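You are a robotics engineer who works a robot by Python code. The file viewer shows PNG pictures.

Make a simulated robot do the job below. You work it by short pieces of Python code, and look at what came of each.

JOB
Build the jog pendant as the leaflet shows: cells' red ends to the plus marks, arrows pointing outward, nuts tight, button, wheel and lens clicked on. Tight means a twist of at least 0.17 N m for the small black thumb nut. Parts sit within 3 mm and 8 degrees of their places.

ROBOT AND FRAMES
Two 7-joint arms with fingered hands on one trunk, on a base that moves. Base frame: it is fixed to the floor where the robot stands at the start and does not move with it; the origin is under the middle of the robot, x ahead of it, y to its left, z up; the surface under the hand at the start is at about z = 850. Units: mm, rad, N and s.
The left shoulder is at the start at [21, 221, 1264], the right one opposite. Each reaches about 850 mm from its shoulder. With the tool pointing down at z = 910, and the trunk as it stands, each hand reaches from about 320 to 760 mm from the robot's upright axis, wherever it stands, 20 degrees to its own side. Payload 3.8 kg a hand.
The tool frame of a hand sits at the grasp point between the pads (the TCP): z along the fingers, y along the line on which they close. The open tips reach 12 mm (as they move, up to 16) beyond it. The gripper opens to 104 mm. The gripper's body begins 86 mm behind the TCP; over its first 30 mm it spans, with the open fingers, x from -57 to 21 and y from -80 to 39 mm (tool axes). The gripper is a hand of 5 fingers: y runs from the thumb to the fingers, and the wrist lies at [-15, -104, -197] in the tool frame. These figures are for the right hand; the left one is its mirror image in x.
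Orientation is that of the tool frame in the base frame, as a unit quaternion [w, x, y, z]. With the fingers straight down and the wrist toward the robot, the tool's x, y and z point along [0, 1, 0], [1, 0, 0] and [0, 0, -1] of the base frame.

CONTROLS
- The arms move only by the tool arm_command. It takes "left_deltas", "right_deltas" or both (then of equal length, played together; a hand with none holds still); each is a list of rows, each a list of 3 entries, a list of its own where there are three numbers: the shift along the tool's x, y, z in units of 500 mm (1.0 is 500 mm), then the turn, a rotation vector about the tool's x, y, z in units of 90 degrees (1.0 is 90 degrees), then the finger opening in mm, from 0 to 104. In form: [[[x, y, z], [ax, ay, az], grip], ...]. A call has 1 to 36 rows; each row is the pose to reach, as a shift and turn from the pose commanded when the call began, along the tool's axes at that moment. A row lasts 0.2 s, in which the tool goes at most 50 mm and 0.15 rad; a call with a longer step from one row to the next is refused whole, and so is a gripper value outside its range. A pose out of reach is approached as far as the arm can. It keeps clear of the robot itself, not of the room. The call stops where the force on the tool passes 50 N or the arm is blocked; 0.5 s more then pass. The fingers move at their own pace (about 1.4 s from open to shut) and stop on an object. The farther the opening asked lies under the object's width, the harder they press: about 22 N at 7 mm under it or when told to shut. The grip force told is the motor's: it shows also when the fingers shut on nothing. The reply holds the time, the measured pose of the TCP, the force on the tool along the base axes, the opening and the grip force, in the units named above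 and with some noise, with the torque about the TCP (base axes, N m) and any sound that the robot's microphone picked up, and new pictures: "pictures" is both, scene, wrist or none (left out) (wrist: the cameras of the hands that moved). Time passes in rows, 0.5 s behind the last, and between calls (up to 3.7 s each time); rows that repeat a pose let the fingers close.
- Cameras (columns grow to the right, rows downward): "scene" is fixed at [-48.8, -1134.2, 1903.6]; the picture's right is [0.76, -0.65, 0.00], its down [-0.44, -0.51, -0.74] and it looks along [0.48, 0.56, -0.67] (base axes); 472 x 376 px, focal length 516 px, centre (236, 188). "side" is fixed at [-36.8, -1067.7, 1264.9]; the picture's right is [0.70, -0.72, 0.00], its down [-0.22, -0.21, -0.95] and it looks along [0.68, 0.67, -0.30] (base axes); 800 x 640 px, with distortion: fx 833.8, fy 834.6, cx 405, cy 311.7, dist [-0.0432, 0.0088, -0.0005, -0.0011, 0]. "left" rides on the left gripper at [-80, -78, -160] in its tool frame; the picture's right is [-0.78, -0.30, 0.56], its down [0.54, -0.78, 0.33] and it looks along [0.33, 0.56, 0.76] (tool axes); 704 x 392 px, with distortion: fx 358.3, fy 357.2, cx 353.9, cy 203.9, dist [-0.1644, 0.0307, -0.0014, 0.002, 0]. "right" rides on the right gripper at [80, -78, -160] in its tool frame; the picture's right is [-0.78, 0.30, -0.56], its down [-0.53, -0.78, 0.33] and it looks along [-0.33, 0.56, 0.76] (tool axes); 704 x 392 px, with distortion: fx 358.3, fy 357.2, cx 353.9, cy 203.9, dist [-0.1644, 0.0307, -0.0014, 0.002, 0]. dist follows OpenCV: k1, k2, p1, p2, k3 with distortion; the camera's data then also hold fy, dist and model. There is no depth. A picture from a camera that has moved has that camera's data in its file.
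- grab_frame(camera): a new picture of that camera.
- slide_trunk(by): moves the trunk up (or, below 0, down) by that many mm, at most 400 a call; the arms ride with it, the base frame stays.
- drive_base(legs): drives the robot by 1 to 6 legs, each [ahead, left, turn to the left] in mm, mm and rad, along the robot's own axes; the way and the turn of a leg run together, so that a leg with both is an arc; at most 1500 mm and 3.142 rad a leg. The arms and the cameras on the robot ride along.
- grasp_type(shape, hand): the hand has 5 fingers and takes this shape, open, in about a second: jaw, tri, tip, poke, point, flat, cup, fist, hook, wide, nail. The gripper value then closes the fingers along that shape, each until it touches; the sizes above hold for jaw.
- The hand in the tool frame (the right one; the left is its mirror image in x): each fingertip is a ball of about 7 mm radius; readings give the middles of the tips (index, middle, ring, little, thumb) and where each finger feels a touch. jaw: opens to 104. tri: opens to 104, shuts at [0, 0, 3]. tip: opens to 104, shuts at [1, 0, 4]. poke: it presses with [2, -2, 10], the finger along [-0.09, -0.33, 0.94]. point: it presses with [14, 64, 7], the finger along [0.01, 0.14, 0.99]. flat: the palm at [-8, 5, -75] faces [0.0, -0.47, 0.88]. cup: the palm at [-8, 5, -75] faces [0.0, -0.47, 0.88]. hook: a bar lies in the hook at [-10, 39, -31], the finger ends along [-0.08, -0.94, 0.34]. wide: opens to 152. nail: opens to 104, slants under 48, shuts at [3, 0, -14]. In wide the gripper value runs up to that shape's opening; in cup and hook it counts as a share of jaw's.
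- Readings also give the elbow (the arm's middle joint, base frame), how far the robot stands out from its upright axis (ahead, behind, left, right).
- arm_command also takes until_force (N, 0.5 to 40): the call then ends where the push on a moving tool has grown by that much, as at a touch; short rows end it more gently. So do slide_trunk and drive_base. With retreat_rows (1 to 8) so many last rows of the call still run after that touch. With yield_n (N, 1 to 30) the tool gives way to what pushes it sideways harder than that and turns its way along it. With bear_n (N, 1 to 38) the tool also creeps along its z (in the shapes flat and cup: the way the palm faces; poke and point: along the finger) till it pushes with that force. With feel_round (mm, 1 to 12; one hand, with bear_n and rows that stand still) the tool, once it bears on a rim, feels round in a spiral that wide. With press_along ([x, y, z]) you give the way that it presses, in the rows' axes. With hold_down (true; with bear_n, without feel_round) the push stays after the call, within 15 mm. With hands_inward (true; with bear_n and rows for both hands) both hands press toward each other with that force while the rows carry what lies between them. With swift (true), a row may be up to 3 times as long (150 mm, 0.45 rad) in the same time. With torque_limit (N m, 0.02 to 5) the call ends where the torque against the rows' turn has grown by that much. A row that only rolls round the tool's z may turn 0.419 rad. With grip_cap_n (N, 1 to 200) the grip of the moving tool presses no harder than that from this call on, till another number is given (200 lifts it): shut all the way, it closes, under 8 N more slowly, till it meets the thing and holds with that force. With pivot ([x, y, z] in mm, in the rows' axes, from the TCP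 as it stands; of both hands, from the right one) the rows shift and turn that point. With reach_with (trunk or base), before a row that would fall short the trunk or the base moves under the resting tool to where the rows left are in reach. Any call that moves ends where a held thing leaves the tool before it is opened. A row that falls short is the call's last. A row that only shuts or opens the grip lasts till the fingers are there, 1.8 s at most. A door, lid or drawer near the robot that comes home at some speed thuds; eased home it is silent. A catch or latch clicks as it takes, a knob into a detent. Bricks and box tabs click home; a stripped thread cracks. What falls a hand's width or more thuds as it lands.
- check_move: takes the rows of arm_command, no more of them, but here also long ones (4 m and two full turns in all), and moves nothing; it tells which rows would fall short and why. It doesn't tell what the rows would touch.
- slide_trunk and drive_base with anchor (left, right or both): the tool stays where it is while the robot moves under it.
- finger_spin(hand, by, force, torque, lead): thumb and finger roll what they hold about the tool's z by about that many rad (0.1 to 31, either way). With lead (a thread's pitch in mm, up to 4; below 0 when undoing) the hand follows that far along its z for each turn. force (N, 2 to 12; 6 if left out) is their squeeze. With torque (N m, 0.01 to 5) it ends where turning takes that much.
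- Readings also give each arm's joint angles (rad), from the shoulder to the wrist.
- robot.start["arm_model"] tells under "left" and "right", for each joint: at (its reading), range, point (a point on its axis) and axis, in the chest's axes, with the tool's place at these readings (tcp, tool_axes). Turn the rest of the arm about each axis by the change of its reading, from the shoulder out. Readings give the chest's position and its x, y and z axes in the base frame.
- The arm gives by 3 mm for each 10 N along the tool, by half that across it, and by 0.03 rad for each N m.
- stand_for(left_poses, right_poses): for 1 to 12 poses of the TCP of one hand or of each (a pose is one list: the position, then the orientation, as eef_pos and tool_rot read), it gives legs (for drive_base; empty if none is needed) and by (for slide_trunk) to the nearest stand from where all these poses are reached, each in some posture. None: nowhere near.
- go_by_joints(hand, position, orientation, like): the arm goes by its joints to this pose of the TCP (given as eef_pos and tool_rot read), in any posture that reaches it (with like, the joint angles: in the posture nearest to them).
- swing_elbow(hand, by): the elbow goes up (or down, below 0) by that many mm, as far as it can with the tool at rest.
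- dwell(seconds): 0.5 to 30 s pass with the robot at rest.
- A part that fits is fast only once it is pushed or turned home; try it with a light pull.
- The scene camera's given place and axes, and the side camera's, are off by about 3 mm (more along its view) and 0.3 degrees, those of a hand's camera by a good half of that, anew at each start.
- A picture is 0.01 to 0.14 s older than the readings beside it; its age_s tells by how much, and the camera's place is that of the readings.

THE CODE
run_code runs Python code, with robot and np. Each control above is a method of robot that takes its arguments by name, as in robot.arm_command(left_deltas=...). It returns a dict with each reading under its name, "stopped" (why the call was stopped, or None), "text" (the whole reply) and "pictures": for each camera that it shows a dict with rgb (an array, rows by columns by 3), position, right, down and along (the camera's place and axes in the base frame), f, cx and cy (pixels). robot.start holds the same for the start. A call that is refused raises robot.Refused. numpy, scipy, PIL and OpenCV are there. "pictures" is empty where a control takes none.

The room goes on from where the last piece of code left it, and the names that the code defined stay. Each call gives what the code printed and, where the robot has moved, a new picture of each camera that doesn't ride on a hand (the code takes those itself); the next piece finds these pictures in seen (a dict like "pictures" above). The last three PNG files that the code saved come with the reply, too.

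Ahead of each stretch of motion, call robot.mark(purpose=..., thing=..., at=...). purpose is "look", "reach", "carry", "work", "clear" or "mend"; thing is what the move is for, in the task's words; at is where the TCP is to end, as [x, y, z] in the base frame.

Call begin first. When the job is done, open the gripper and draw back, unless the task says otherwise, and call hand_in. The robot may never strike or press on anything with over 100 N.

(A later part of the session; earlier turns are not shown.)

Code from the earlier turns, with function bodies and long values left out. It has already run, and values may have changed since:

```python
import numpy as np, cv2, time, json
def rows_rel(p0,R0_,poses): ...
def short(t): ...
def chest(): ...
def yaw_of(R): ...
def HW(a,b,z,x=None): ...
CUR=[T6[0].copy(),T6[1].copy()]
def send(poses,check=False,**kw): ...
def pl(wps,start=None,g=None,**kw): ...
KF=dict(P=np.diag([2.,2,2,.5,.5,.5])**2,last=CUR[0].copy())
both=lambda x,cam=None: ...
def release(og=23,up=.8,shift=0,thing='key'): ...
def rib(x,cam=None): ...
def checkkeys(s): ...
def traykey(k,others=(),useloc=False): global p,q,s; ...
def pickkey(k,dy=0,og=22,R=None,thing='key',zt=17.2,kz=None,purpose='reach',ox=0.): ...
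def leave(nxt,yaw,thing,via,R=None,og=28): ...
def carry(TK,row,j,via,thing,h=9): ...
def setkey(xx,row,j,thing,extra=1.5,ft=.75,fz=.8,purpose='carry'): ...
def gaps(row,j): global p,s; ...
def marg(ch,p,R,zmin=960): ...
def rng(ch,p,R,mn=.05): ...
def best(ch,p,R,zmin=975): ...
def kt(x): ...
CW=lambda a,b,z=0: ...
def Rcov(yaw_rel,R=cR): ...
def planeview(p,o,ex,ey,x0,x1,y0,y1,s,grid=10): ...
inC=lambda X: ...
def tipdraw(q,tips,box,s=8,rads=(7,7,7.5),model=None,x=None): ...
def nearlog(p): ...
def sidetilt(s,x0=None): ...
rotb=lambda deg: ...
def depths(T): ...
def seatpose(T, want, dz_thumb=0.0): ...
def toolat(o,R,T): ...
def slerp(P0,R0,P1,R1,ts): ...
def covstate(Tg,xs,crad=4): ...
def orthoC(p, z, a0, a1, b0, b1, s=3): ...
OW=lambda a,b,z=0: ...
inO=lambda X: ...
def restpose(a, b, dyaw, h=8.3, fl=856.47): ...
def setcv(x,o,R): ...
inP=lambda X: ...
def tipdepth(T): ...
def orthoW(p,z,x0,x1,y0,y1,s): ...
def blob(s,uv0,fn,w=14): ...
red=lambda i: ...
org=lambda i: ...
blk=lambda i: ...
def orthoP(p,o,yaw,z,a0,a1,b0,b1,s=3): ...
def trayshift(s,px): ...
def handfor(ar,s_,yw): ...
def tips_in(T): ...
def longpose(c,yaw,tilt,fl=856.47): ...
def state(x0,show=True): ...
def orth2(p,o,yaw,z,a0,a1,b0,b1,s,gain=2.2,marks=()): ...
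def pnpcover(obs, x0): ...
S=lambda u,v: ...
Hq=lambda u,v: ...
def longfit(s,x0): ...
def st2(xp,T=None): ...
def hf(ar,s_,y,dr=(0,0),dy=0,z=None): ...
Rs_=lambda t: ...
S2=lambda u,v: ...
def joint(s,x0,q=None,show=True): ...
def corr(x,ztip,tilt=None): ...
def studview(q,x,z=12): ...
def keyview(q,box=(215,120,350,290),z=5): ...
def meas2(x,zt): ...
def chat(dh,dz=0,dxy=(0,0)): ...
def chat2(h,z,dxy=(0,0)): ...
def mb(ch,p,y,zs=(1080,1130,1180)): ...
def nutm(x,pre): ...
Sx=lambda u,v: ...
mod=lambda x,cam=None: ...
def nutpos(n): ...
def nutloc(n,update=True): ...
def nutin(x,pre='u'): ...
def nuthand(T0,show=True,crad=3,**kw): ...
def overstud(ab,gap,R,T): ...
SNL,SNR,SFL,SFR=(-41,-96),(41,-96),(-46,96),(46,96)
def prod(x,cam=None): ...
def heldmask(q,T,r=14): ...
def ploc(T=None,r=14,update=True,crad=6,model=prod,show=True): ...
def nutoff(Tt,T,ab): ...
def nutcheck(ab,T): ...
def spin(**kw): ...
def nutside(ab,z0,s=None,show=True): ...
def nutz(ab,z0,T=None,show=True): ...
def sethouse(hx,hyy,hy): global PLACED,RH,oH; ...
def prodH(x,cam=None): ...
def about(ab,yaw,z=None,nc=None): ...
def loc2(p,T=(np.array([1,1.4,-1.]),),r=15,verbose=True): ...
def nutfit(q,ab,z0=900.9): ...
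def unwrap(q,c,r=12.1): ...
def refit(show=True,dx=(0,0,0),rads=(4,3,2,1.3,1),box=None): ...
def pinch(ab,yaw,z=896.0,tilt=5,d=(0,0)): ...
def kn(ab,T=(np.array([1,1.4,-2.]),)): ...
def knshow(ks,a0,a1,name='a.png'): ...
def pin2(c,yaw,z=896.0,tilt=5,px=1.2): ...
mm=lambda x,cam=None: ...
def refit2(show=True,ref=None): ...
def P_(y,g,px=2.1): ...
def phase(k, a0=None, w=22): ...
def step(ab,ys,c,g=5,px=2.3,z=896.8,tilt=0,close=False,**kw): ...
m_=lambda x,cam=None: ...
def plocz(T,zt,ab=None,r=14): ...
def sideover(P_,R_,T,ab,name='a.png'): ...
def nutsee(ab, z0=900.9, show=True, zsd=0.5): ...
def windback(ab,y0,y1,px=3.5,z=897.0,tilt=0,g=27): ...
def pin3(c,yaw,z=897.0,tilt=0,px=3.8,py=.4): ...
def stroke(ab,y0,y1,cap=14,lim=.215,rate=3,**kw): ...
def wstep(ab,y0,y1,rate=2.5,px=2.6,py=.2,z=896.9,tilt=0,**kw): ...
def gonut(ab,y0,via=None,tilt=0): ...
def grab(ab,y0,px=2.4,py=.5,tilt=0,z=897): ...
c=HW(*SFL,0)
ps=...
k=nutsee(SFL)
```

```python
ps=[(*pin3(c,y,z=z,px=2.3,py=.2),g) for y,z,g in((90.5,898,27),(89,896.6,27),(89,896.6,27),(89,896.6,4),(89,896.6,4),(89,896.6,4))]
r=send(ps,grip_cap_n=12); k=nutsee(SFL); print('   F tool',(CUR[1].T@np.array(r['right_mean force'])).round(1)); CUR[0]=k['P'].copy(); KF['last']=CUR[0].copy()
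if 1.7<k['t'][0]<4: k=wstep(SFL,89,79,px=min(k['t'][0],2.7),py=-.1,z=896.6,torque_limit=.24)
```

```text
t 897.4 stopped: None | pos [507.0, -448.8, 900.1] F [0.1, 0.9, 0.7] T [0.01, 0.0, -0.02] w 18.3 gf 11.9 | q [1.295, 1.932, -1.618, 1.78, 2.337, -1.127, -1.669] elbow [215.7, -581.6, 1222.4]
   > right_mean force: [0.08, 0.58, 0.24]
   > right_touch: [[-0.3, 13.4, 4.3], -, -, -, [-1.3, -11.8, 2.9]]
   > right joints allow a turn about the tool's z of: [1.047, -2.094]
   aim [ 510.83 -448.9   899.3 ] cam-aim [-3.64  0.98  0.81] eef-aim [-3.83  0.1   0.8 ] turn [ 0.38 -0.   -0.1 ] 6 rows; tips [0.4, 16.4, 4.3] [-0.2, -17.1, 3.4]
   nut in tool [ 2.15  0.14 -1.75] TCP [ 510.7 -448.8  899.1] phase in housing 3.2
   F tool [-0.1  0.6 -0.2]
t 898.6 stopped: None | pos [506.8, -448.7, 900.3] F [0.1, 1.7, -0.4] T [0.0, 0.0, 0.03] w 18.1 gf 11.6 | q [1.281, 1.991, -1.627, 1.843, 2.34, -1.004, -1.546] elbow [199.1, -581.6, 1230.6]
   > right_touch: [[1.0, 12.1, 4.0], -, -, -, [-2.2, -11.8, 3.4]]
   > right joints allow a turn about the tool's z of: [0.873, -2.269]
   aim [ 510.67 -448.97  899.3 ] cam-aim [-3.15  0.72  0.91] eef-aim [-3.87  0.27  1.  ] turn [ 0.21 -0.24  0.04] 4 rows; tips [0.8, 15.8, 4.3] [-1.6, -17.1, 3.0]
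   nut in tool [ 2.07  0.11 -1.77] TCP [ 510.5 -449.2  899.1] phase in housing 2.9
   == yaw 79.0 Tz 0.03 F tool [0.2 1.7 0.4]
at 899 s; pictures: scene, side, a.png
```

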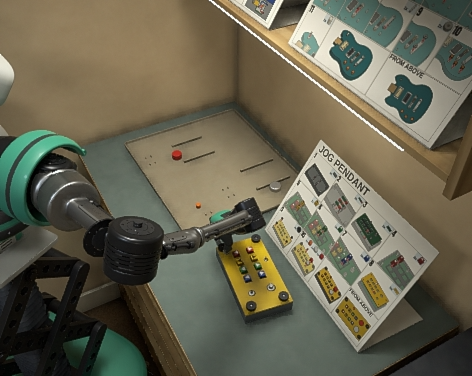

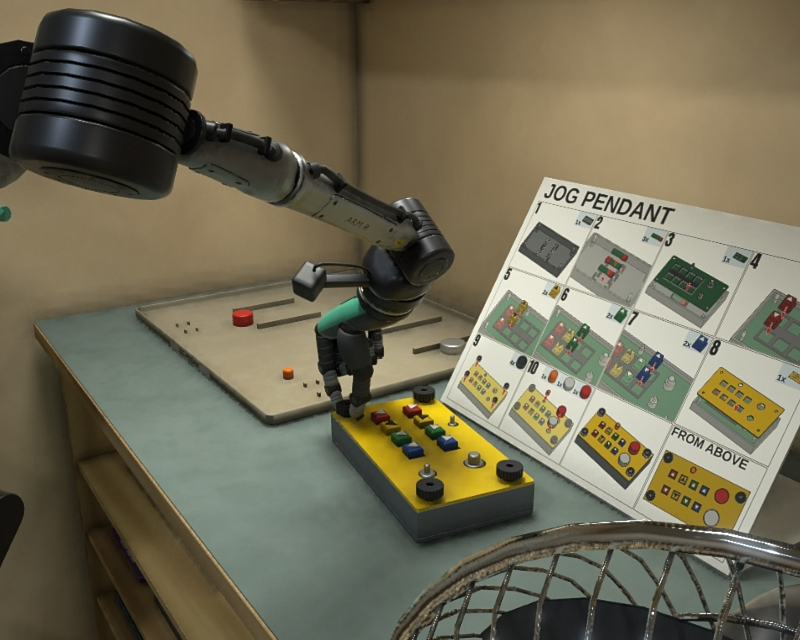

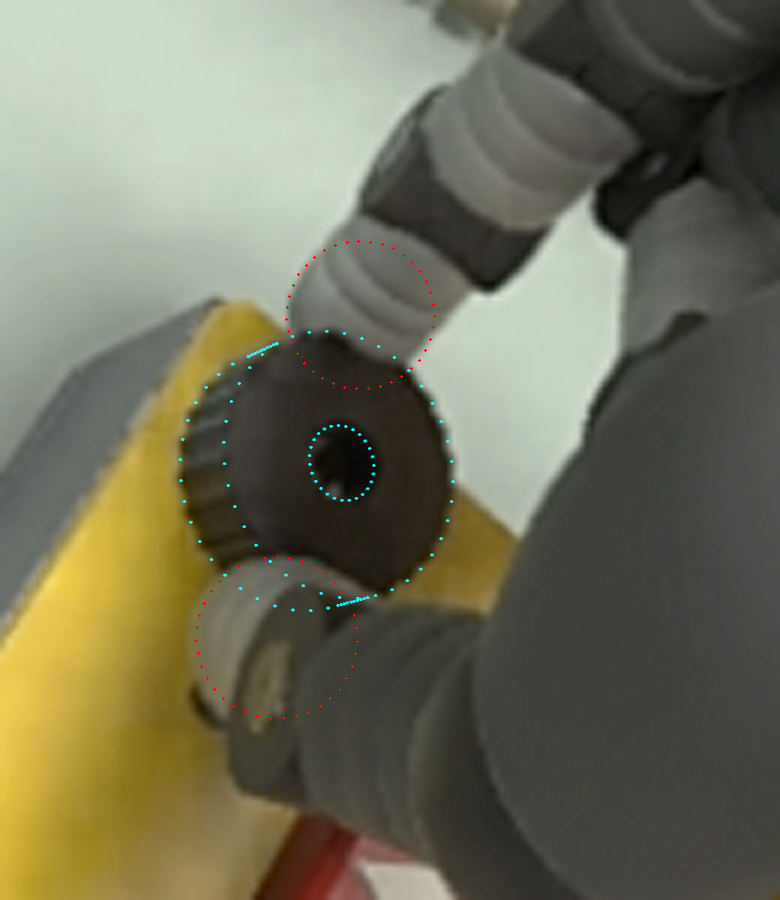

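```python
k=wstep(SFL,79,70,px=2.2,py=-.4,z=896.6,rate=3,grip_cap_n=15,torque_limit=.22)
if abs(k['t'][0]-2)<1.3 and not k['r']['stopped']: k=wstep(SFL,70,64,px=2.2,py=-.5,z=896.6,rate=3,torque_limit=.14)
```

```text
t 899.7 stopped: None | pos [506.8, -448.6, 900.2] F [-0.8, 1.2, 0.4] T [0.01, 0.02, 0.1] w 18.5 gf 15.3 | q [1.265, 2.039, -1.634, 1.897, 2.34, -0.894, -1.429] elbow [190.1, -581.2, 1237.8]
   > right_touch: [[0.8, 11.8, 4.0], -, -, -, [-2.1, -11.6, 3.1]]
   > right joints allow a turn about the tool's z of: [0.873, -2.443]
   aim [ 510.74 -449.03  899.3 ] cam-aim [-3.66  0.34  0.8 ] eef-aim [-3.94  0.43  0.9 ] turn [0.41 0.02 0.23] 3 rows; tips [2.2, 15.9, 3.5] [-3.5, -17.8, 2.8]
   nut in tool [ 1.94  0.15 -1.68] TCP [ 510.3 -449.5  899.2] phase in housing 2.8
   == yaw 70.2 Tz 0.1 F tool [ 1.2  0.9 -0.4]
t 900.5 stopped: None | pos [507.3, -448.5, 900.3] F [-0.6, 0.7, 0.6] T [0.01, 0.0, 0.19] w 17.7 gf 14.8 | q [1.248, 2.07, -1.632, 1.939, 2.327, -0.812, -1.342] elbow [181.2, -579.9, 1241.4]
   > right_touch: [[1.5, 12.2, 3.4], -, -, -, [-1.9, -11.9, 2.5]]
   > right joints allow a turn about the tool's z of: [0.698, -2.443]
   aim [ 510.73 -449.17  899.3 ] cam-aim [-3.49  1.24  0.47] eef-aim [-3.43  0.67  1.  ] turn [ 0.17 -0.09  0.1 ] 2 rows; tips [2.2, 15.9, 3.5] [-3.5, -17.8, 2.8]
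   nut in tool [ 2.44  0.25 -1.64] TCP [ 510.6 -449.9  899.3] phase in housing 2.7
   == yaw 64.1 Tz 0.19 F tool [ 0.8  0.4 -0.6]
at 900 s; pictures: scene, side, a.png
```

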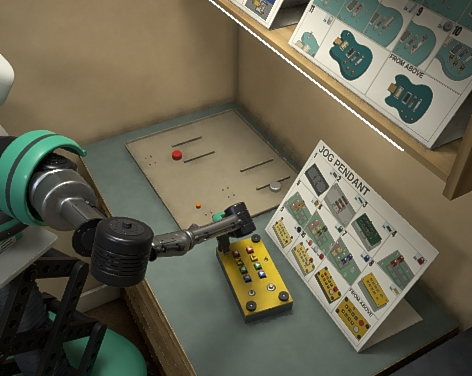

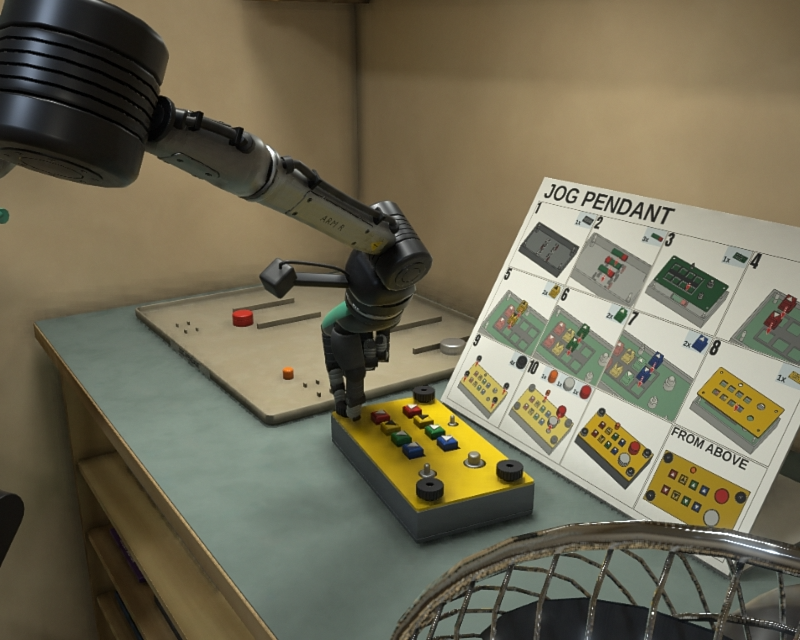

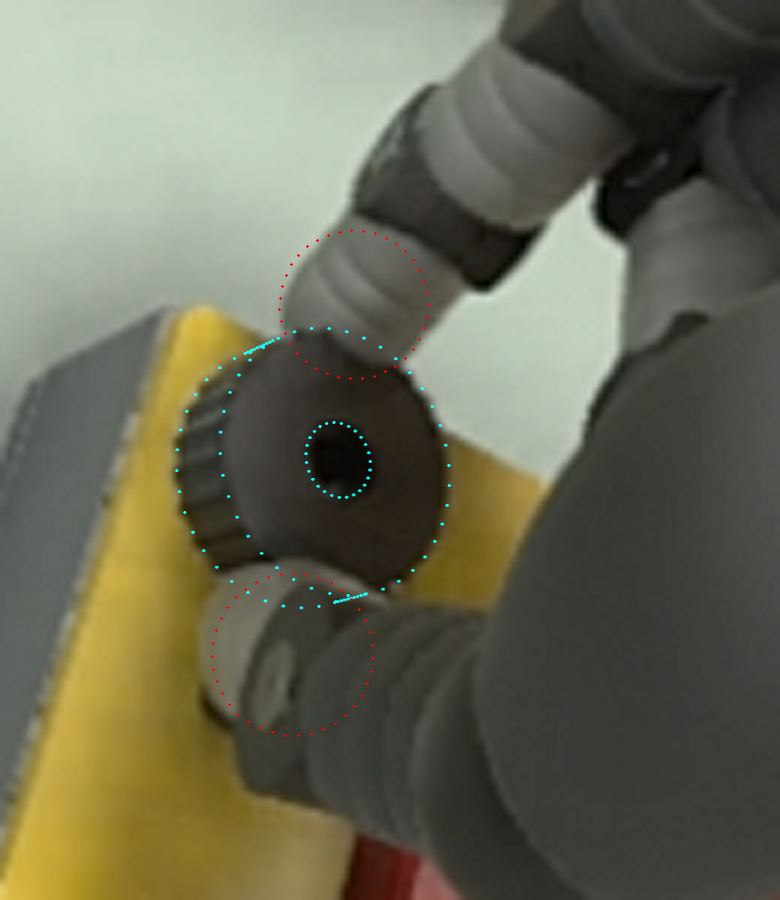

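```python
k=wstep(SFL,64,59.5,px=2.1,py=-.5,z=896.6,rate=2.3,grip_cap_n=16,torque_limit=.12)
```

```text
t 901.3 stopped: None | pos [507.4, -448.5, 900.1] F [0.2, 0.4, -0.1] T [0.01, -0.02, 0.2] w 17.8 gf 16.5 | q [1.232, 2.091, -1.632, 1.969, 2.318, -0.75, -1.276] elbow [173.9, -581.8, 1247.0]
   > right_touch: [[1.2, 12.1, 4.5], -, -, -, [-0.6, -12.5, 3.2]]
   > right joints allow a turn about the tool's z of: [0.698, -2.618]
   aim [ 510.6  -449.29  899.3 ] cam-aim [-2.3   0.29  0.47] eef-aim [-3.2   0.79  0.8 ] turn [ 0.27 -0.23  0.21] 2 rows; tips [2.2, 15.9, 3.5] [-3.5, -17.8, 2.8]
   nut in tool [ 2.64  0.04 -1.8 ] TCP [ 510.8 -450.   899.1] phase in housing 14.7
   == yaw 59.7 Tz 0.2 F tool [0.  0.4 0.1]
at 901 s; pictures: scene, side, a.png
```

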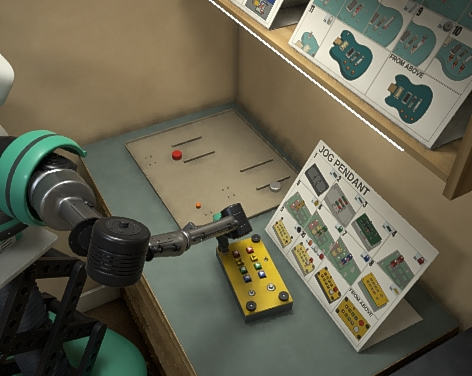

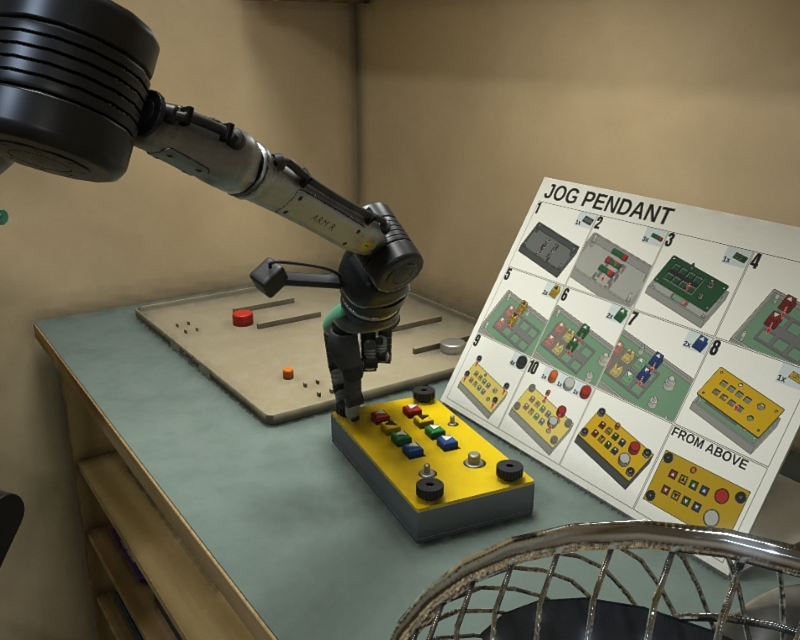

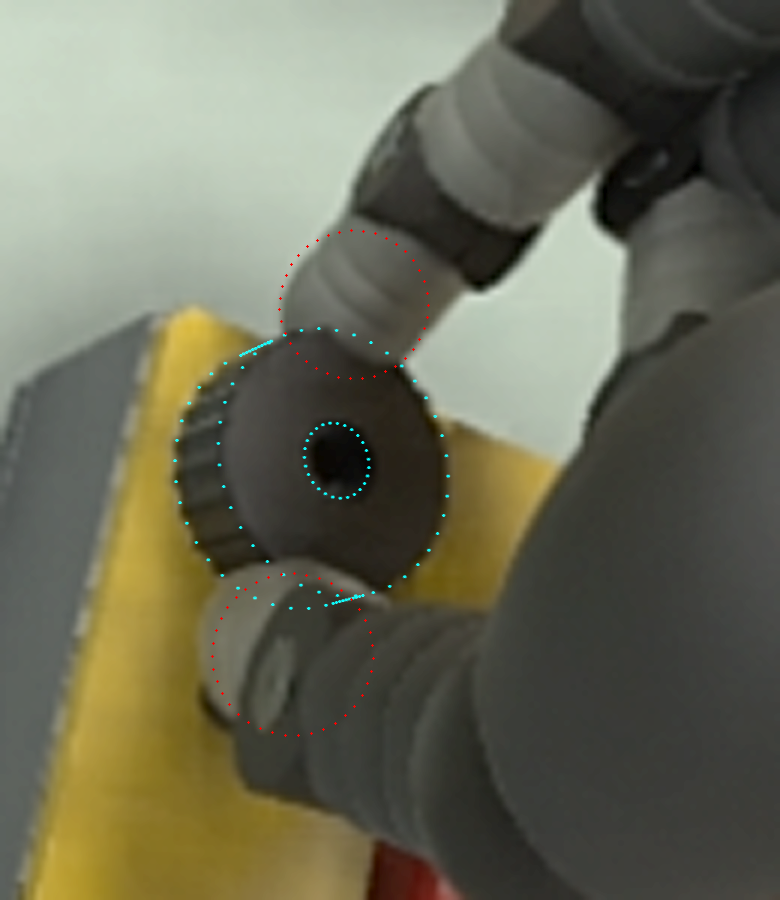

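```python
k=wstep(SFL,59.5,52,px=2.0,py=-.5,z=896.6,rate=2,torque_limit=.12)
```

```text
t 902.5 stopped: None | pos [506.8, -448.8, 900.2] F [2.1, 2.5, 0.9] T [0.06, -0.02, 0.28] w 18.3 gf 16.2 | q [1.199, 2.124, -1.627, 2.016, 2.295, -0.653, -1.161] elbow [168.6, -578.2, 1256.8]
   > right_touch: [[1.3, 11.7, 3.6], -, -, -, [-1.5, -11.7, 3.4]]
   > right joints allow a turn about the tool's z of: [0.524, -2.618]
   aim [ 510.42 -449.49  899.3 ] cam-aim [-3.13 -0.81  1.57] eef-aim [-3.62  0.69  0.9 ] turn [ 0.53 -0.13  0.51] 4 rows; tips [2.2, 15.9, 3.5] [-1.0, -17.3, 2.0]
   nut in tool [ 2.97  0.21 -1.72] TCP [ 510.8 -450.6  899.2] phase in housing 7.7
   == yaw 52.5 Tz 0.28 F tool [-0.1  3.3 -0.9]
at 903 s; pictures: scene, side, a.png
```

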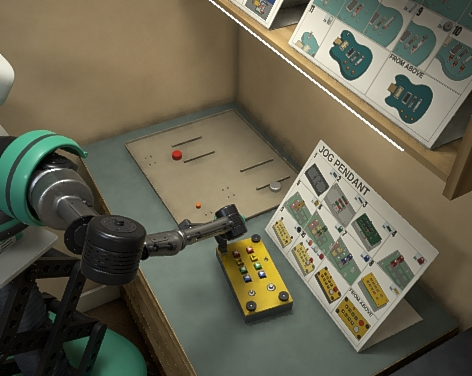

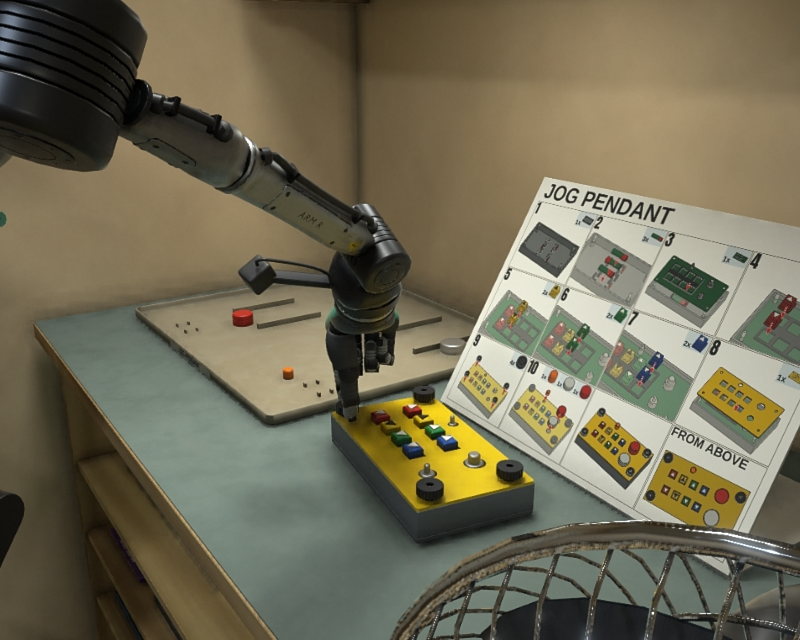

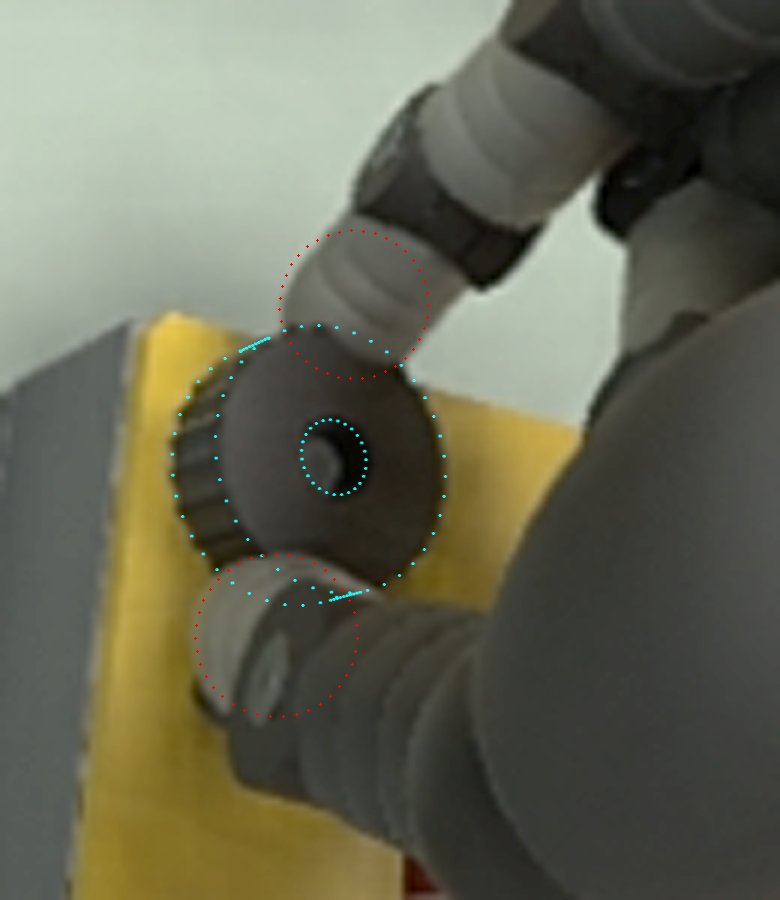

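```python
r=send([(CUR[0],CUR[1],28)]); s=refit2(show=False); k=nutsee(SFL,show=False); CUR[0]=k['P'].copy(); KF['last']=CUR[0].copy()
ch=chest()
for nm,ab in(('SNL',SNL),('SNR',SNR),('W',(-24,-57)),('B',(26,-57))): print(nm,HW(*ab,0),[round(best(ch,HW(*ab,900),y),2) for y in(10,25,40,55,70,85)])
for ab in(SNL,SNR):
  for y0 in(70,85):
    c=HW(*ab,0); ps=pl([(CUR[0]+[0,0,22],CUR[1],32),(*pin3(c,y0,z=919),33),(*pin3(c,y0,z=897),33),(*pin3(c,y0-38,z=897),33)],v=30,w=.12,rnd=8)
    print(ab,y0,short(robot.check_move(right_deltas=rows_rel(CUR[0],CUR[1],ps))['text']))
```

```text
t 904.0 stopped: None | pos [506.3, -449.0, 900.3] F [0.4, -0.3, -0.1] T [-0.02, 0.01, -0.02] w 30.4 gf 0.0 | q [1.196, 2.128, -1.625, 2.021, 2.293, -0.646, -1.15] elbow [167.9, -578.7, 1254.7]
   > right_mean force: [0.18, 0.64, -0.39]
   > right joints allow a turn about the tool's z of: [0.524, -2.618]
   aim [ 510.42 -449.49  899.3 ] cam-aim [-4.13  0.77  0.63] eef-aim [-4.12  0.49  1.  ] turn [ 0.49 -0.01  0.  ] 1 rows; tips [0.2, 21.4, 3.9] [-1.0, -22.5, 2.9]
hx=516.63(0.11) hyy=-554.69(0.10) hy=-21.33(0.07) [side n=283 e=0.24]
   shift 0.13 0.12 -0.02
   nut in tool [ 2.61  0.86 -1.61] TCP [ 510.2 -450.8  899.3] phase in housing 9.1
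SNL [ 443.52 -629.2     0.  ] [0.55, 0.5, 0.42, 0.37, 0.44, 0.52]
SNR [ 519.9  -659.03    0.  ] [0.62, 0.58, 0.51, 0.58, 0.51, 0.41]
W [ 473.54 -599.06    0.  ] [0.58, 0.54, 0.47, 0.42, 0.48, 0.56]
B [ 520.12 -617.24    0.  ] [0.62, 0.57, 0.54, 0.53, 0.59, 0.49]
(-41, -96) 70 every row is in reach
(-41, -96) 85 every row is in reach
(41, -96) 70 every row is in reach
(41, -96) 85 every row is in reach
at 904 s; pictures: scene, side
```

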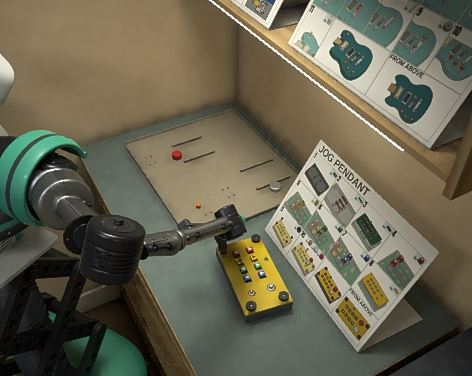

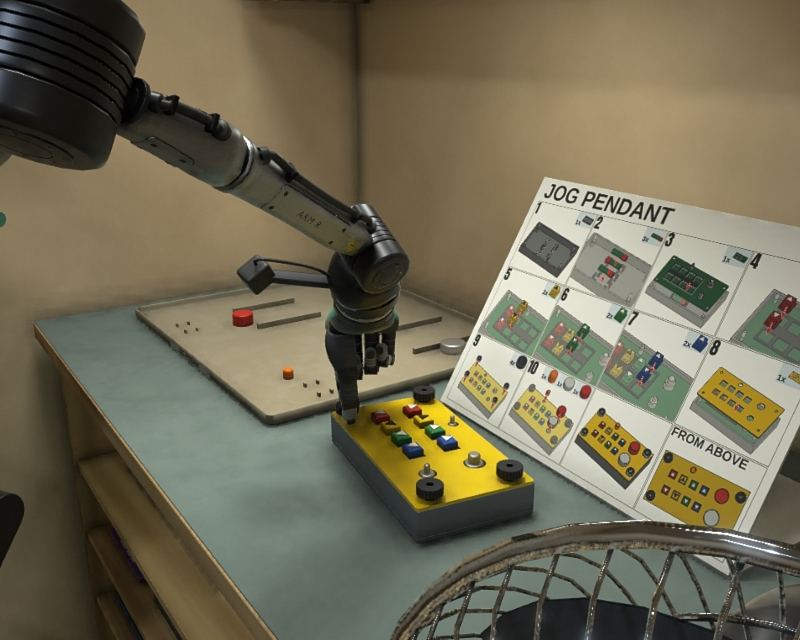

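```python
k=gonut(SNL,74)
```

```text
t 906.7 stopped: None | pos [442.0, -628.7, 906.6] F [0.1, -0.5, 0.1] T [0.0, 0.0, -0.03] w 34.5 gf 0.0 | q [1.393, 2.1, -1.78, 1.382, 2.452, -1.365, -1.967] elbow [164.0, -582.3, 1225.7]
   > right joints allow a turn about the tool's z of: [2.269, -1.571]
   aim [ 445.72 -630.33  906.7 ] cam-aim [-3.01  1.23  1.38] eef-aim [-3.72  1.63 -0.1 ] turn [ 0.22 -0.15 -0.3 ] 11 rows; tips [-1.0, 23.3, 4.1] [1.0, -24.4, 3.7]
   nut in tool [ 2.24 -0.25  5.5 ] TCP [ 445.8 -629.5  906.4] phase in housing 13.2
at 907 s; pictures: scene, side, a.png
```

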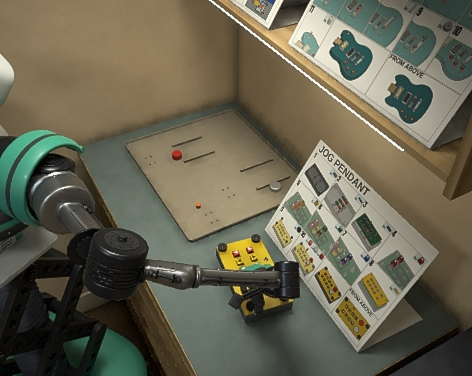

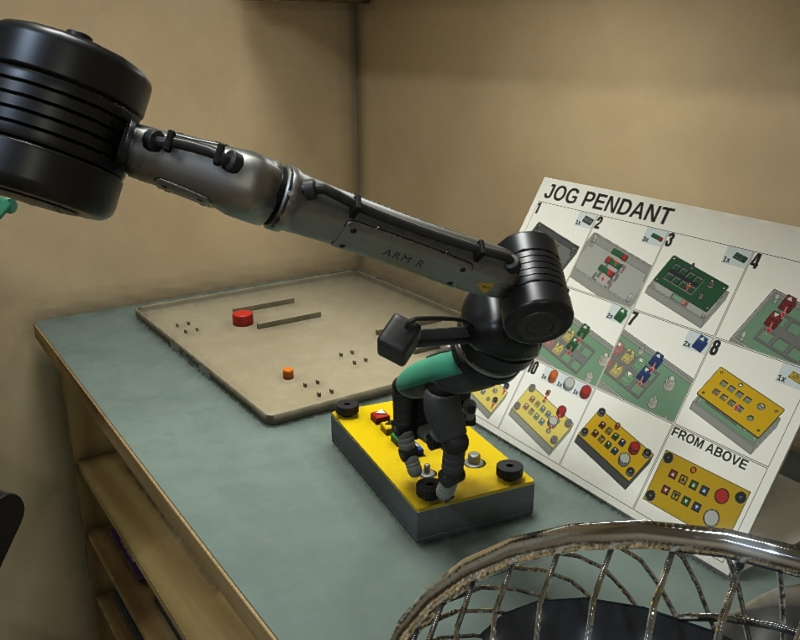

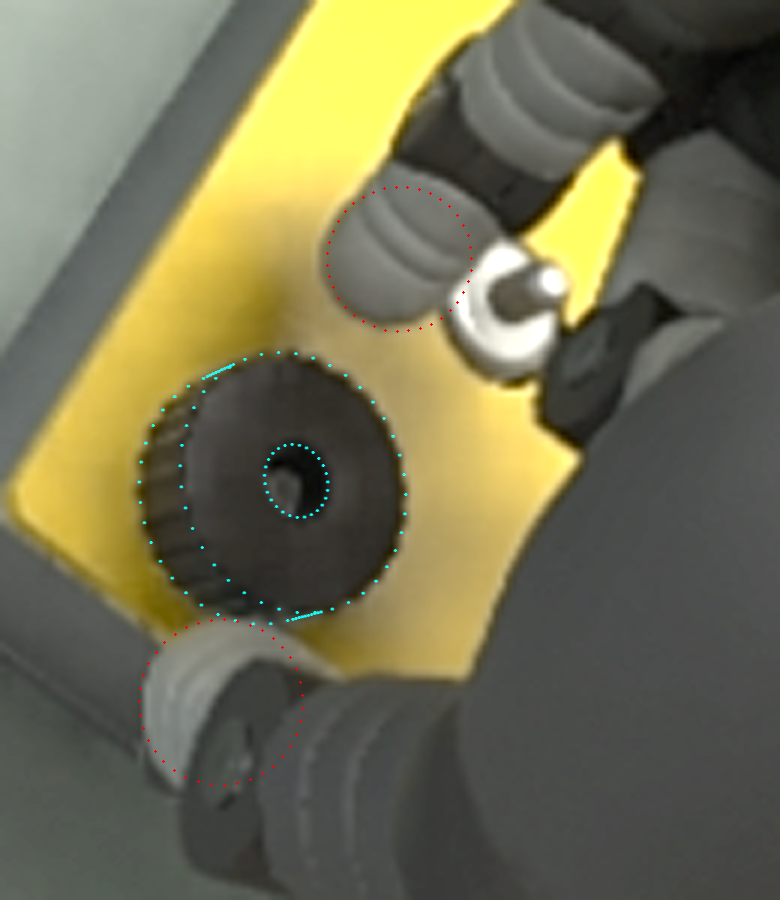

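```python
def tighten(ab,y0,k,tilt=0,z=896.7,span=42):
    y=y0; ph0=k['ph']; log=[]; tot=0; good=0
    for i in range(8):
        T=log[-1][1] if log else 0
        d=10 if i==0 else (8 if T<.12 else 5.5)
        if y0-(y-d)>span: break
        k2=wstep(ab,y,y-d,px=2.2,py=-.1 if i==0 else -.4,z=z,tilt=tilt,rate=2.8,grip_cap_n=12 if i==0 else(15 if T<.15 else 16),torque_limit=max(.1,.3-T)); y=yaw_of(CUR[1])
        dp=(k2['ph']-ph0+11)%15-11; ph0=k2['ph']; tot+=dp; T=k2['r']['right_ft_torque'][2]; log.append((round(y,1),T,round(tot,1),round(k2['t'][0],1)))
        good+=T>=.21
        if good>=2 or T>=.26 or abs(k2['t'][0]-2.2)>1.9 or k2['r']['stopped']: break
    print(log); return k2
k=grab(SNL,74,px=2.3,py=.3,tilt=2,z=896.8)
if 1.5<k['t'][0]<3.6: k=tighten(SNL,74,k,tilt=2,z=896.8)
```

```text
t 909.2 stopped: None | pos [441.3, -630.2, 900.3] F [0.0, -0.1, -0.1] T [0.01, 0.0, 0.0] w 22.4 gf 10.3 | q [1.419, 2.096, -1.826, 1.354, 2.498, -1.353, -1.976] elbow [163.6, -586.9, 1220.7]
   > right_mean force: [0.11, 0.17, 0.23]
   > right_touch: [[0.6, 12.8, 3.5], -, -, -, [0.4, -12.5, 2.1]]
   > right joints allow a turn about the tool's z of: [2.269, -1.571]
   aim [ 445.62 -630.21  899.49] cam-aim [-3.43 -0.95  0.6 ] eef-aim [-4.32  0.01  0.81] turn [ 0.22 -0.36  0.01] 7 rows; tips [0.2, 16.4, 3.8] [-0.1, -16.3, 1.4]
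   nut in tool [ 2.49  0.76 -1.56] TCP [ 445.7 -630.6  899.3] phase in housing 13.7
   F tool [-0.1  0.2 -0.2]
t 910.5 stopped: None | pos [440.7, -629.7, 899.8] F [-0.8, -0.1, 0.7] T [0.03, 0.01, 0.1] w 21.2 gf 12.2 | q [1.415, 2.162, -1.829, 1.431, 2.52, -1.234, -1.848] elbow [144.7, -581.3, 1224.9]
   > right_touch: [[0.9, 12.6, 4.3], -, -, -, [-0.7, -12.3, 3.1]]
   > right joints allow a turn about the tool's z of: [2.094, -1.745]
   aim [ 445.5  -630.16  899.5 ] cam-aim [-3.52  1.05  0.6 ] eef-aim [-4.8   0.46  0.3 ] turn [ 0.14 -0.15  0.  ] 4 rows; tips [0.5, 16.7, 4.5] [-2.2, -17.6, 1.8]
   nut in tool [ 2.    0.3  -1.51] TCP [ 445.2 -630.3  899.4] phase in housing 13.5
   == yaw 64.0 Tz 0.1 F tool [ 0.7 -0.4 -0.7]
t 911.6 stopped: None | pos [440.0, -629.2, 900.9] F [-1.2, 1.4, 1.0] T [-0.01, 0.01, 0.2] w 20.8 gf 15.1 | q [1.407, 2.213, -1.834, 1.494, 2.534, -1.134, -1.751] elbow [132.6, -576.4, 1228.3]
   > right_touch: [[0.6, 11.8, 2.8], -, -, -, [-2.5, -12.3, 2.8]]
   > right joints allow a turn about the tool's z of: [1.92, -1.745]
   aim [ 445.51 -630.18  899.51] cam-aim [-4.67  0.72 -0.1 ] eef-aim [-5.51  0.98  1.39] turn [ 0.19 -0.06  0.14] 3 rows; tips [0.8, 15.8, 2.6] [-2.8, -16.7, 1.6]
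   nut in tool [ 1.09  0.38 -1.35] TCP [ 444.2 -630.1  899.5] phase in housing 13.1
   == yaw 56.1 Tz 0.2 F tool [ 1.8  0.5 -1. ]
t 912.4 stopped: None | pos [439.4, -628.2, 899.9] F [-1.9, 2.4, -0.6] T [0.02, 0.0, 0.15] w 21.0 gf 16.0 | q [1.457, 2.258, -1.847, 1.538, 2.489, -1.084, -1.653] elbow [117.8, -573.6, 1226.2]
   > right_touch: [[0.4, 11.5, 4.1], -, -, -, [2.3, -11.2, 2.1]]
   > right joints allow a turn about the tool's z of: [1.92, -1.92]
   aim [ 445.41 -630.36  899.51] cam-aim [-5.22  3.01  1.59] eef-aim [-6.01  2.16  0.39] turn [ 0.29 -0.    0.29] 2 rows; tips [2.1, 15.6, 3.9] [3.6, -16.7, 1.9]
   nut in tool [-0.02  0.91 -1.44] TCP [ 443.  -629.8  899.4] phase in housing 0.3
   == yaw 50.8 Tz 0.15 F tool [3.  0.6 0.6]
[(np.float64(64.0), 0.1, np.float64(-0.1), np.float64(2.0)), (np.float64(56.0), 0.2, np.float64(-0.6), np.float64(1.1)), (np.float64(50.5), 0.15, np.float64(1.7), np.float64(-0.0))]
at 912 s; pictures: scene, side, a.png
```

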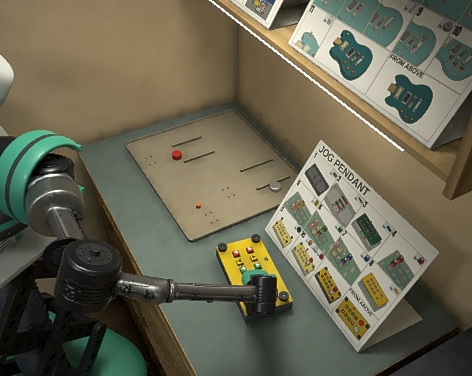

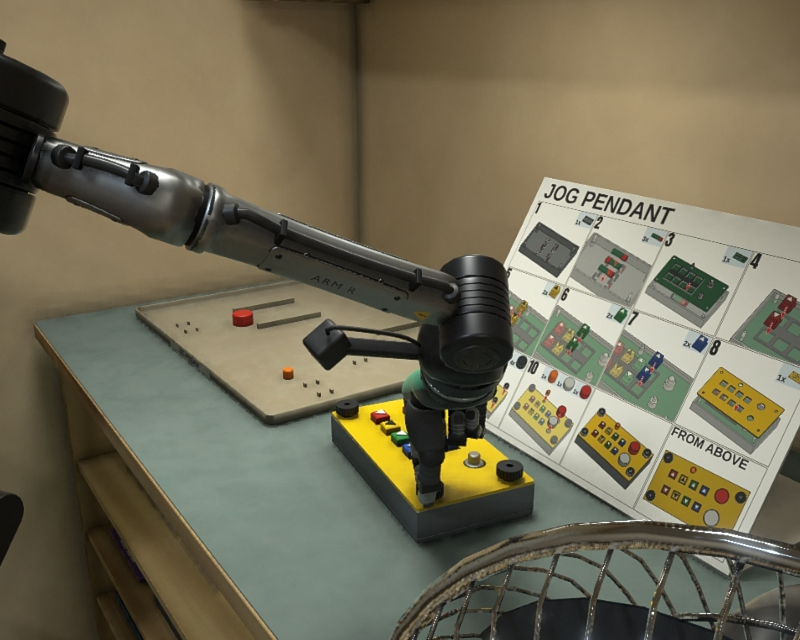

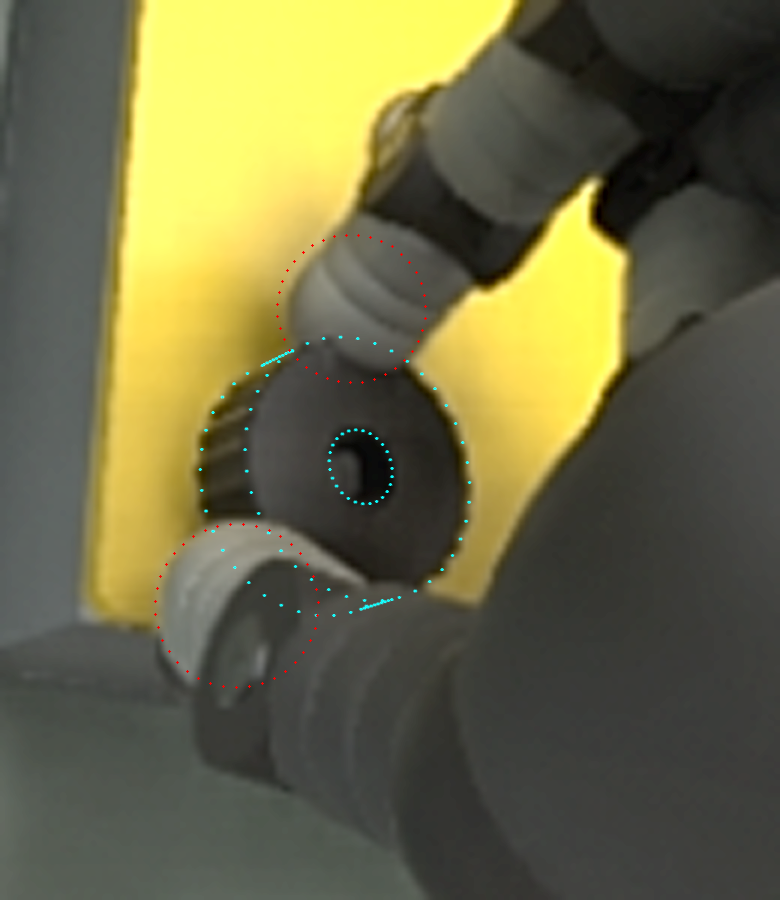

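```python
r=send([(CUR[0],CUR[1],28)]); s=refit2(show=False); k=nutsee(SNL,show=False); CUR[0]=k['P'].copy(); KF['last']=CUR[0].copy()
k=gonut(SNR,66,tilt=2)
```

```text
t 913.3 stopped: None | pos [440.6, -630.0, 899.5] F [0.4, 0.2, 0.3] T [-0.01, -0.01, -0.02] w 26.6 gf 0.0 | q [1.457, 2.258, -1.847, 1.538, 2.489, -1.08, -1.651] elbow [117.8, -573.6, 1226.2]
   > right_mean force: [-1.66, 1.3, 0.21]
   > right joints allow a turn about the tool's z of: [1.92, -1.92]
   aim [ 445.41 -630.36  899.51] cam-aim [-4.88 -0.08  1.28] eef-aim [-4.81  0.36 -0.01] turn [ 0.21 -0.11  0.06] 1 rows; tips [1.9, 18.9, 3.8] [3.8, -19.0, 2.6]
hx=516.50(0.14) hyy=-554.76(0.14) hy=-21.31(0.06) [side n=164 e=0.15]
   shift -0.13 -0.07 0.02
   nut in tool [ 1.57  0.97 -1.31] TCP [ 444.  -631.   899.6] phase in housing 13.4
t 915.1 stopped: None | pos [518.0, -660.1, 906.4] F [0.2, 0.6, 0.0] T [0.01, 0.0, 0.0] w 30.8 gf 0.0 | q [1.503, 1.826, -1.854, 0.965, 2.543, -1.435, -1.927] elbow [242.1, -580.7, 1197.1]
   > right joints allow a turn about the tool's z of: [2.269, -1.222]
   aim [ 521.81 -660.6   906.68] cam-aim [-2.59  0.5   1.24] eef-aim [-3.81  0.5  -0.28] turn [ 0.41 -0.24 -0.19] 7 rows; tips [-0.1, 23.5, 4.3] [-0.6, -24.0, 3.6]
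   nut in tool [3.26 0.48 5.66] TCP [ 522.6 -660.9  906.5] phase in housing 12.4
at 915 s; pictures: scene, side, a.png
```

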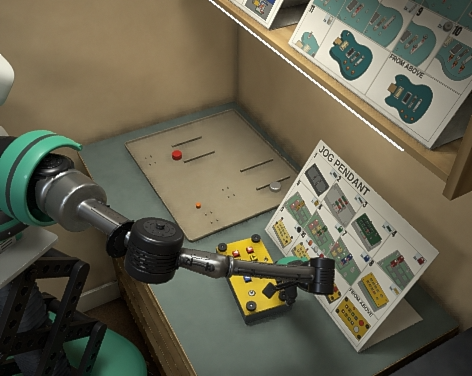

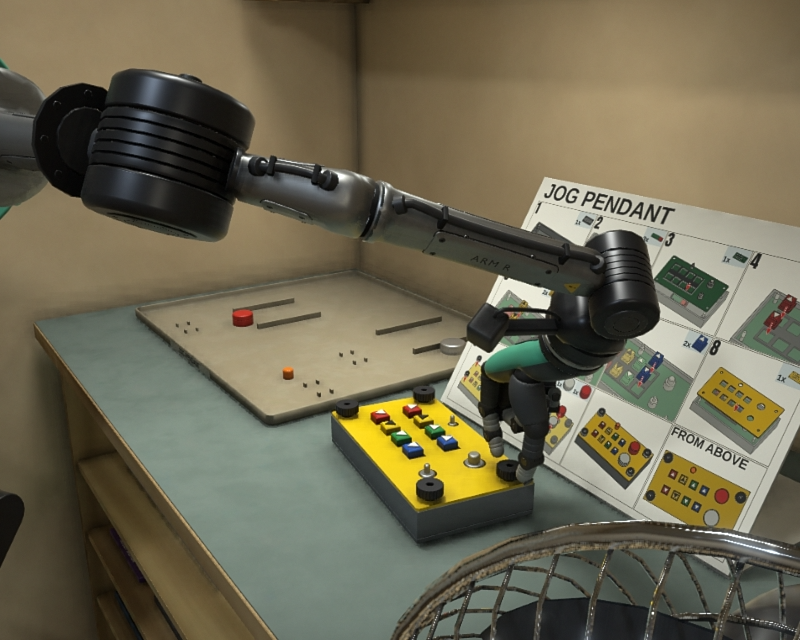

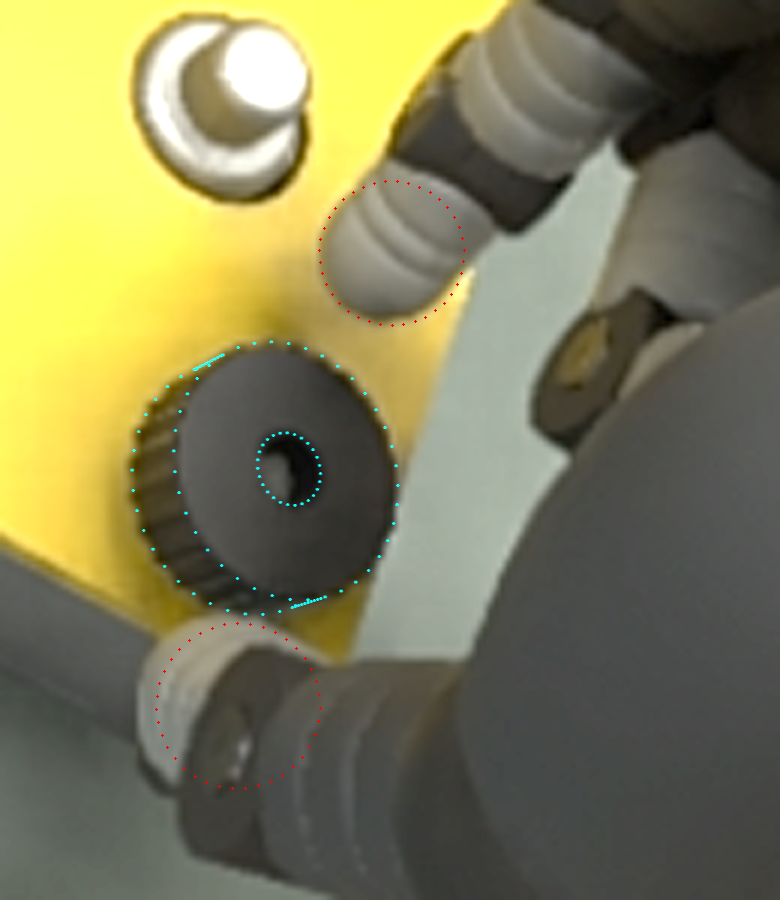

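```python
k=grab(SNR,66,px=2.5,py=.3,tilt=2,z=896.8)
if 1.5<k['t'][0]<3.8: k=tighten(SNR,66,k,tilt=2,z=896.8,span=46)
```

```text
t 917.6 stopped: None | pos [517.2, -659.0, 899.6] F [-0.6, -0.5, -1.4] T [-0.01, -0.02, 0.02] w 17.2 gf 10.1 | q [1.499, 1.845, -1.869, 1.004, 2.555, -1.382, -1.895] elbow [235.7, -580.6, 1197.6]
   > right_mean force: [0.18, -0.64, 0.02]
   > right_touch: [[0.3, 12.0, 3.6], -, -, -, [0.7, -12.7, 3.6]]
   > right joints allow a turn about the tool's z of: [2.269, -1.222]
   aim [ 521.94 -660.47  899.49] cam-aim [-3.31  1.86  1.76] eef-aim [-4.74  1.47  0.11] turn [ 0.22 -0.03  0.22] 7 rows; tips [0.2, 16.0, 3.9] [-0.4, -17.7, 3.2]
   nut in tool [ 1.71  0.21 -1.37] TCP [ 521.3 -659.9  899.5] phase in housing 13.0
   F tool [-0.4 -0.5 -0. ]
t 918.7 stopped: None | pos [517.5, -659.0, 899.9] F [-2.8, -0.2, 0.9] T [-0.02, 0.0, 0.11] w 15.7 gf 12.0 | q [1.487, 1.929, -1.848, 1.122, 2.553, -1.239, -1.745] elbow [214.2, -580.8, 1206.3]
   > right_touch: [[0.3, 12.2, 3.8], -, -, -, [-1.0, -13.0, 3.0]]
   > right joints allow a turn about the tool's z of: [2.094, -1.396]
   aim [ 521.64 -660.32  899.5 ] cam-aim [-3.49  1.05  0.82] eef-aim [-4.14  1.32  0.4 ] turn [-0.04 -0.16  0.1 ] 4 rows; tips [1.3, 16.7, 3.8] [-2.3, -18.1, 2.6]
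   nut in tool [ 2.28  0.02 -1.48] TCP [ 521.7 -660.3  899.4] phase in housing 11.7
   == yaw 56.1 Tz 0.11 F tool [ 2.2 -1.7 -1. ]
t 919.5 stopped: None | pos [517.2, -657.4, 901.1] F [-2.8, 2.7, -0.6] T [0.0, 0.03, 0.12] w 15.9 gf 15.3 | q [1.47, 1.988, -1.838, 1.215, 2.552, -1.124, -1.627] elbow [198.1, -582.8, 1209.8]
   > right_touch: [[0.5, 12.0, 4.0], -, -, -, [-1.4, -13.3, 2.5]]
   > right joints allow a turn about the tool's z of: [1.92, -1.571]
   aim [ 521.65 -660.34  899.51] cam-aim [-3.97  2.39  0.99] eef-aim [-4.45  2.94  1.59] turn [0.1  0.11 0.14] 3 rows; tips [1.2, 15.5, 3.3] [-0.9, -18.0, 3.2]
   nut in tool [ 0.34 -0.08 -1.29] TCP [ 520.1 -659.2  899.6] phase in housing 11.8
   == yaw 48.1 Tz 0.12 F tool [3.9 0.1 0.6]
t 920.3 stopped: None | pos [518.7, -658.5, 900.9] F [-0.6, 0.6, 1.0] T [0.0, 0.01, 0.1] w 16.1 gf 15.2 | q [1.459, 2.025, -1.833, 1.271, 2.552, -1.044, -1.552] elbow [185.5, -585.1, 1211.2]
   > right_touch: [[0.9, 11.1, 3.9], -, -, -, [-0.9, -13.0, 4.5]]
   > right joints allow a turn about the tool's z of: [1.745, -1.745]
   aim [ 521.53 -660.51  899.51] cam-aim [-2.18  2.21  1.31] eef-aim [-2.83  2.01  1.39] turn [ 0.22 -0.21  0.25] 2 rows; tips [1.2, 15.5, 3.3] [0.4, -18.7, 3.7]
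   nut in tool [ 2.21 -0.15 -1.35] TCP [ 521.5 -660.6  899.6] phase in housing 12.0
   == yaw 42.7 Tz 0.1 F tool [ 0.8 -0.  -1. ]
t 921.3 stopped: None | pos [518.7, -658.8, 901.2] F [-0.2, 0.8, -1.0] T [0.0, 0.02, 0.17] w 16.2 gf 15.2 | q [1.468, 2.084, -1.826, 1.361, 2.503, -0.932, -1.405] elbow [169.8, -580.7, 1213.6]
   > right_touch: [[1.3, 11.6, 4.2], -, -, -, [-1.0, -12.8, 2.5]]
   > right joints allow a turn about the tool's z of: [1.571, -1.92]
   aim [ 521.31 -660.73  899.51] cam-aim [-1.48  1.35  1.54] eef-aim [-2.61  1.93  1.69] turn [ 0.2  -0.15  0.24] 3 rows; tips [1.2, 15.5, 3.3] [-1.8, -18.1, 2.9]
   nut in tool [ 2.49 -0.23 -1.46] TCP [ 521.5 -661.   899.4] phase in housing 11.8
   == yaw 34.7 Tz 0.17 F tool [0.8 0.3 1. ]
t 922.0 stopped: None | pos [518.2, -660.0, 900.2] F [-0.1, 1.7, 0.8] T [0.02, 0.01, 0.22] w 16.1 gf 16.2 | q [1.445, 2.114, -1.82, 1.414, 2.494, -0.852, -1.321] elbow [160.3, -580.5, 1220.6]
   > right_touch: [[0.9, 11.9, 3.4], -, -, -, [-0.6, -12.2, 2.7]]
   > right joints allow a turn about the tool's z of: [1.571, -1.92]
   aim [ 521.15 -660.87  899.51] cam-aim [-1.37  0.72  0.76] eef-aim [-2.95  0.87  0.69] turn [ 0.32 -0.16  0.5 ] 2 rows; tips [0.5, 16.0, 5.0] [-0.5, -16.7, 3.1]
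   nut in tool [ 2.63  0.36 -1.46] TCP [ 520.8 -661.5  899.4] phase in housing 9.5
   == yaw 29.5 Tz 0.22 F tool [ 1.5  0.8 -0.8]
t 922.8 stopped: None | pos [518.1, -660.4, 900.1] F [2.7, -1.8, -0.5] T [-0.02, -0.03, 0.17] w 15.5 gf 16.5 | q [1.407, 2.145, -1.806, 1.475, 2.478, -0.759, -1.22] elbow [150.5, -582.5, 1222.9]
   > right_touch: [[1.2, 12.3, 3.5], -, -, -, [2.0, -12.1, 3.1]]
   > right joints allow a turn about the tool's z of: [1.396, -2.094]
   aim [ 520.97 -660.99  899.51] cam-aim [-2.91  0.45  0.36] eef-aim [-2.87  0.59  0.59] turn [ 0.16 -0.08  0.18] 2 rows; tips [0.9, 14.4, 3.8] [-0.1, -15.0, 3.4]
   nut in tool [ 2.97  0.67 -1.41] TCP [ 520.4 -662.1  899.5] phase in housing 7.9
   == yaw 23.7 Tz 0.17 F tool [-2.7  1.7  0.6]
[(np.float64(56.0), 0.11, np.float64(-1.3), np.float64(2.3)), (np.float64(48.0), 0.12, np.float64(-1.2), np.float64(0.3)), (np.float64(42.5), 0.1, np.float64(-1.0), np.float64(2.2)), (np.float64(34.5), 0.17, np.float64(-1.2), np.float64(2.5)), (np.float64(29.0), 0.22, np.float64(-3.5), np.float64(2.6)), (np.float64(23.5), 0.17, np.float64(-5.1), np.float64(3.0))]
at 923 s; pictures: scene, side, a.png
```

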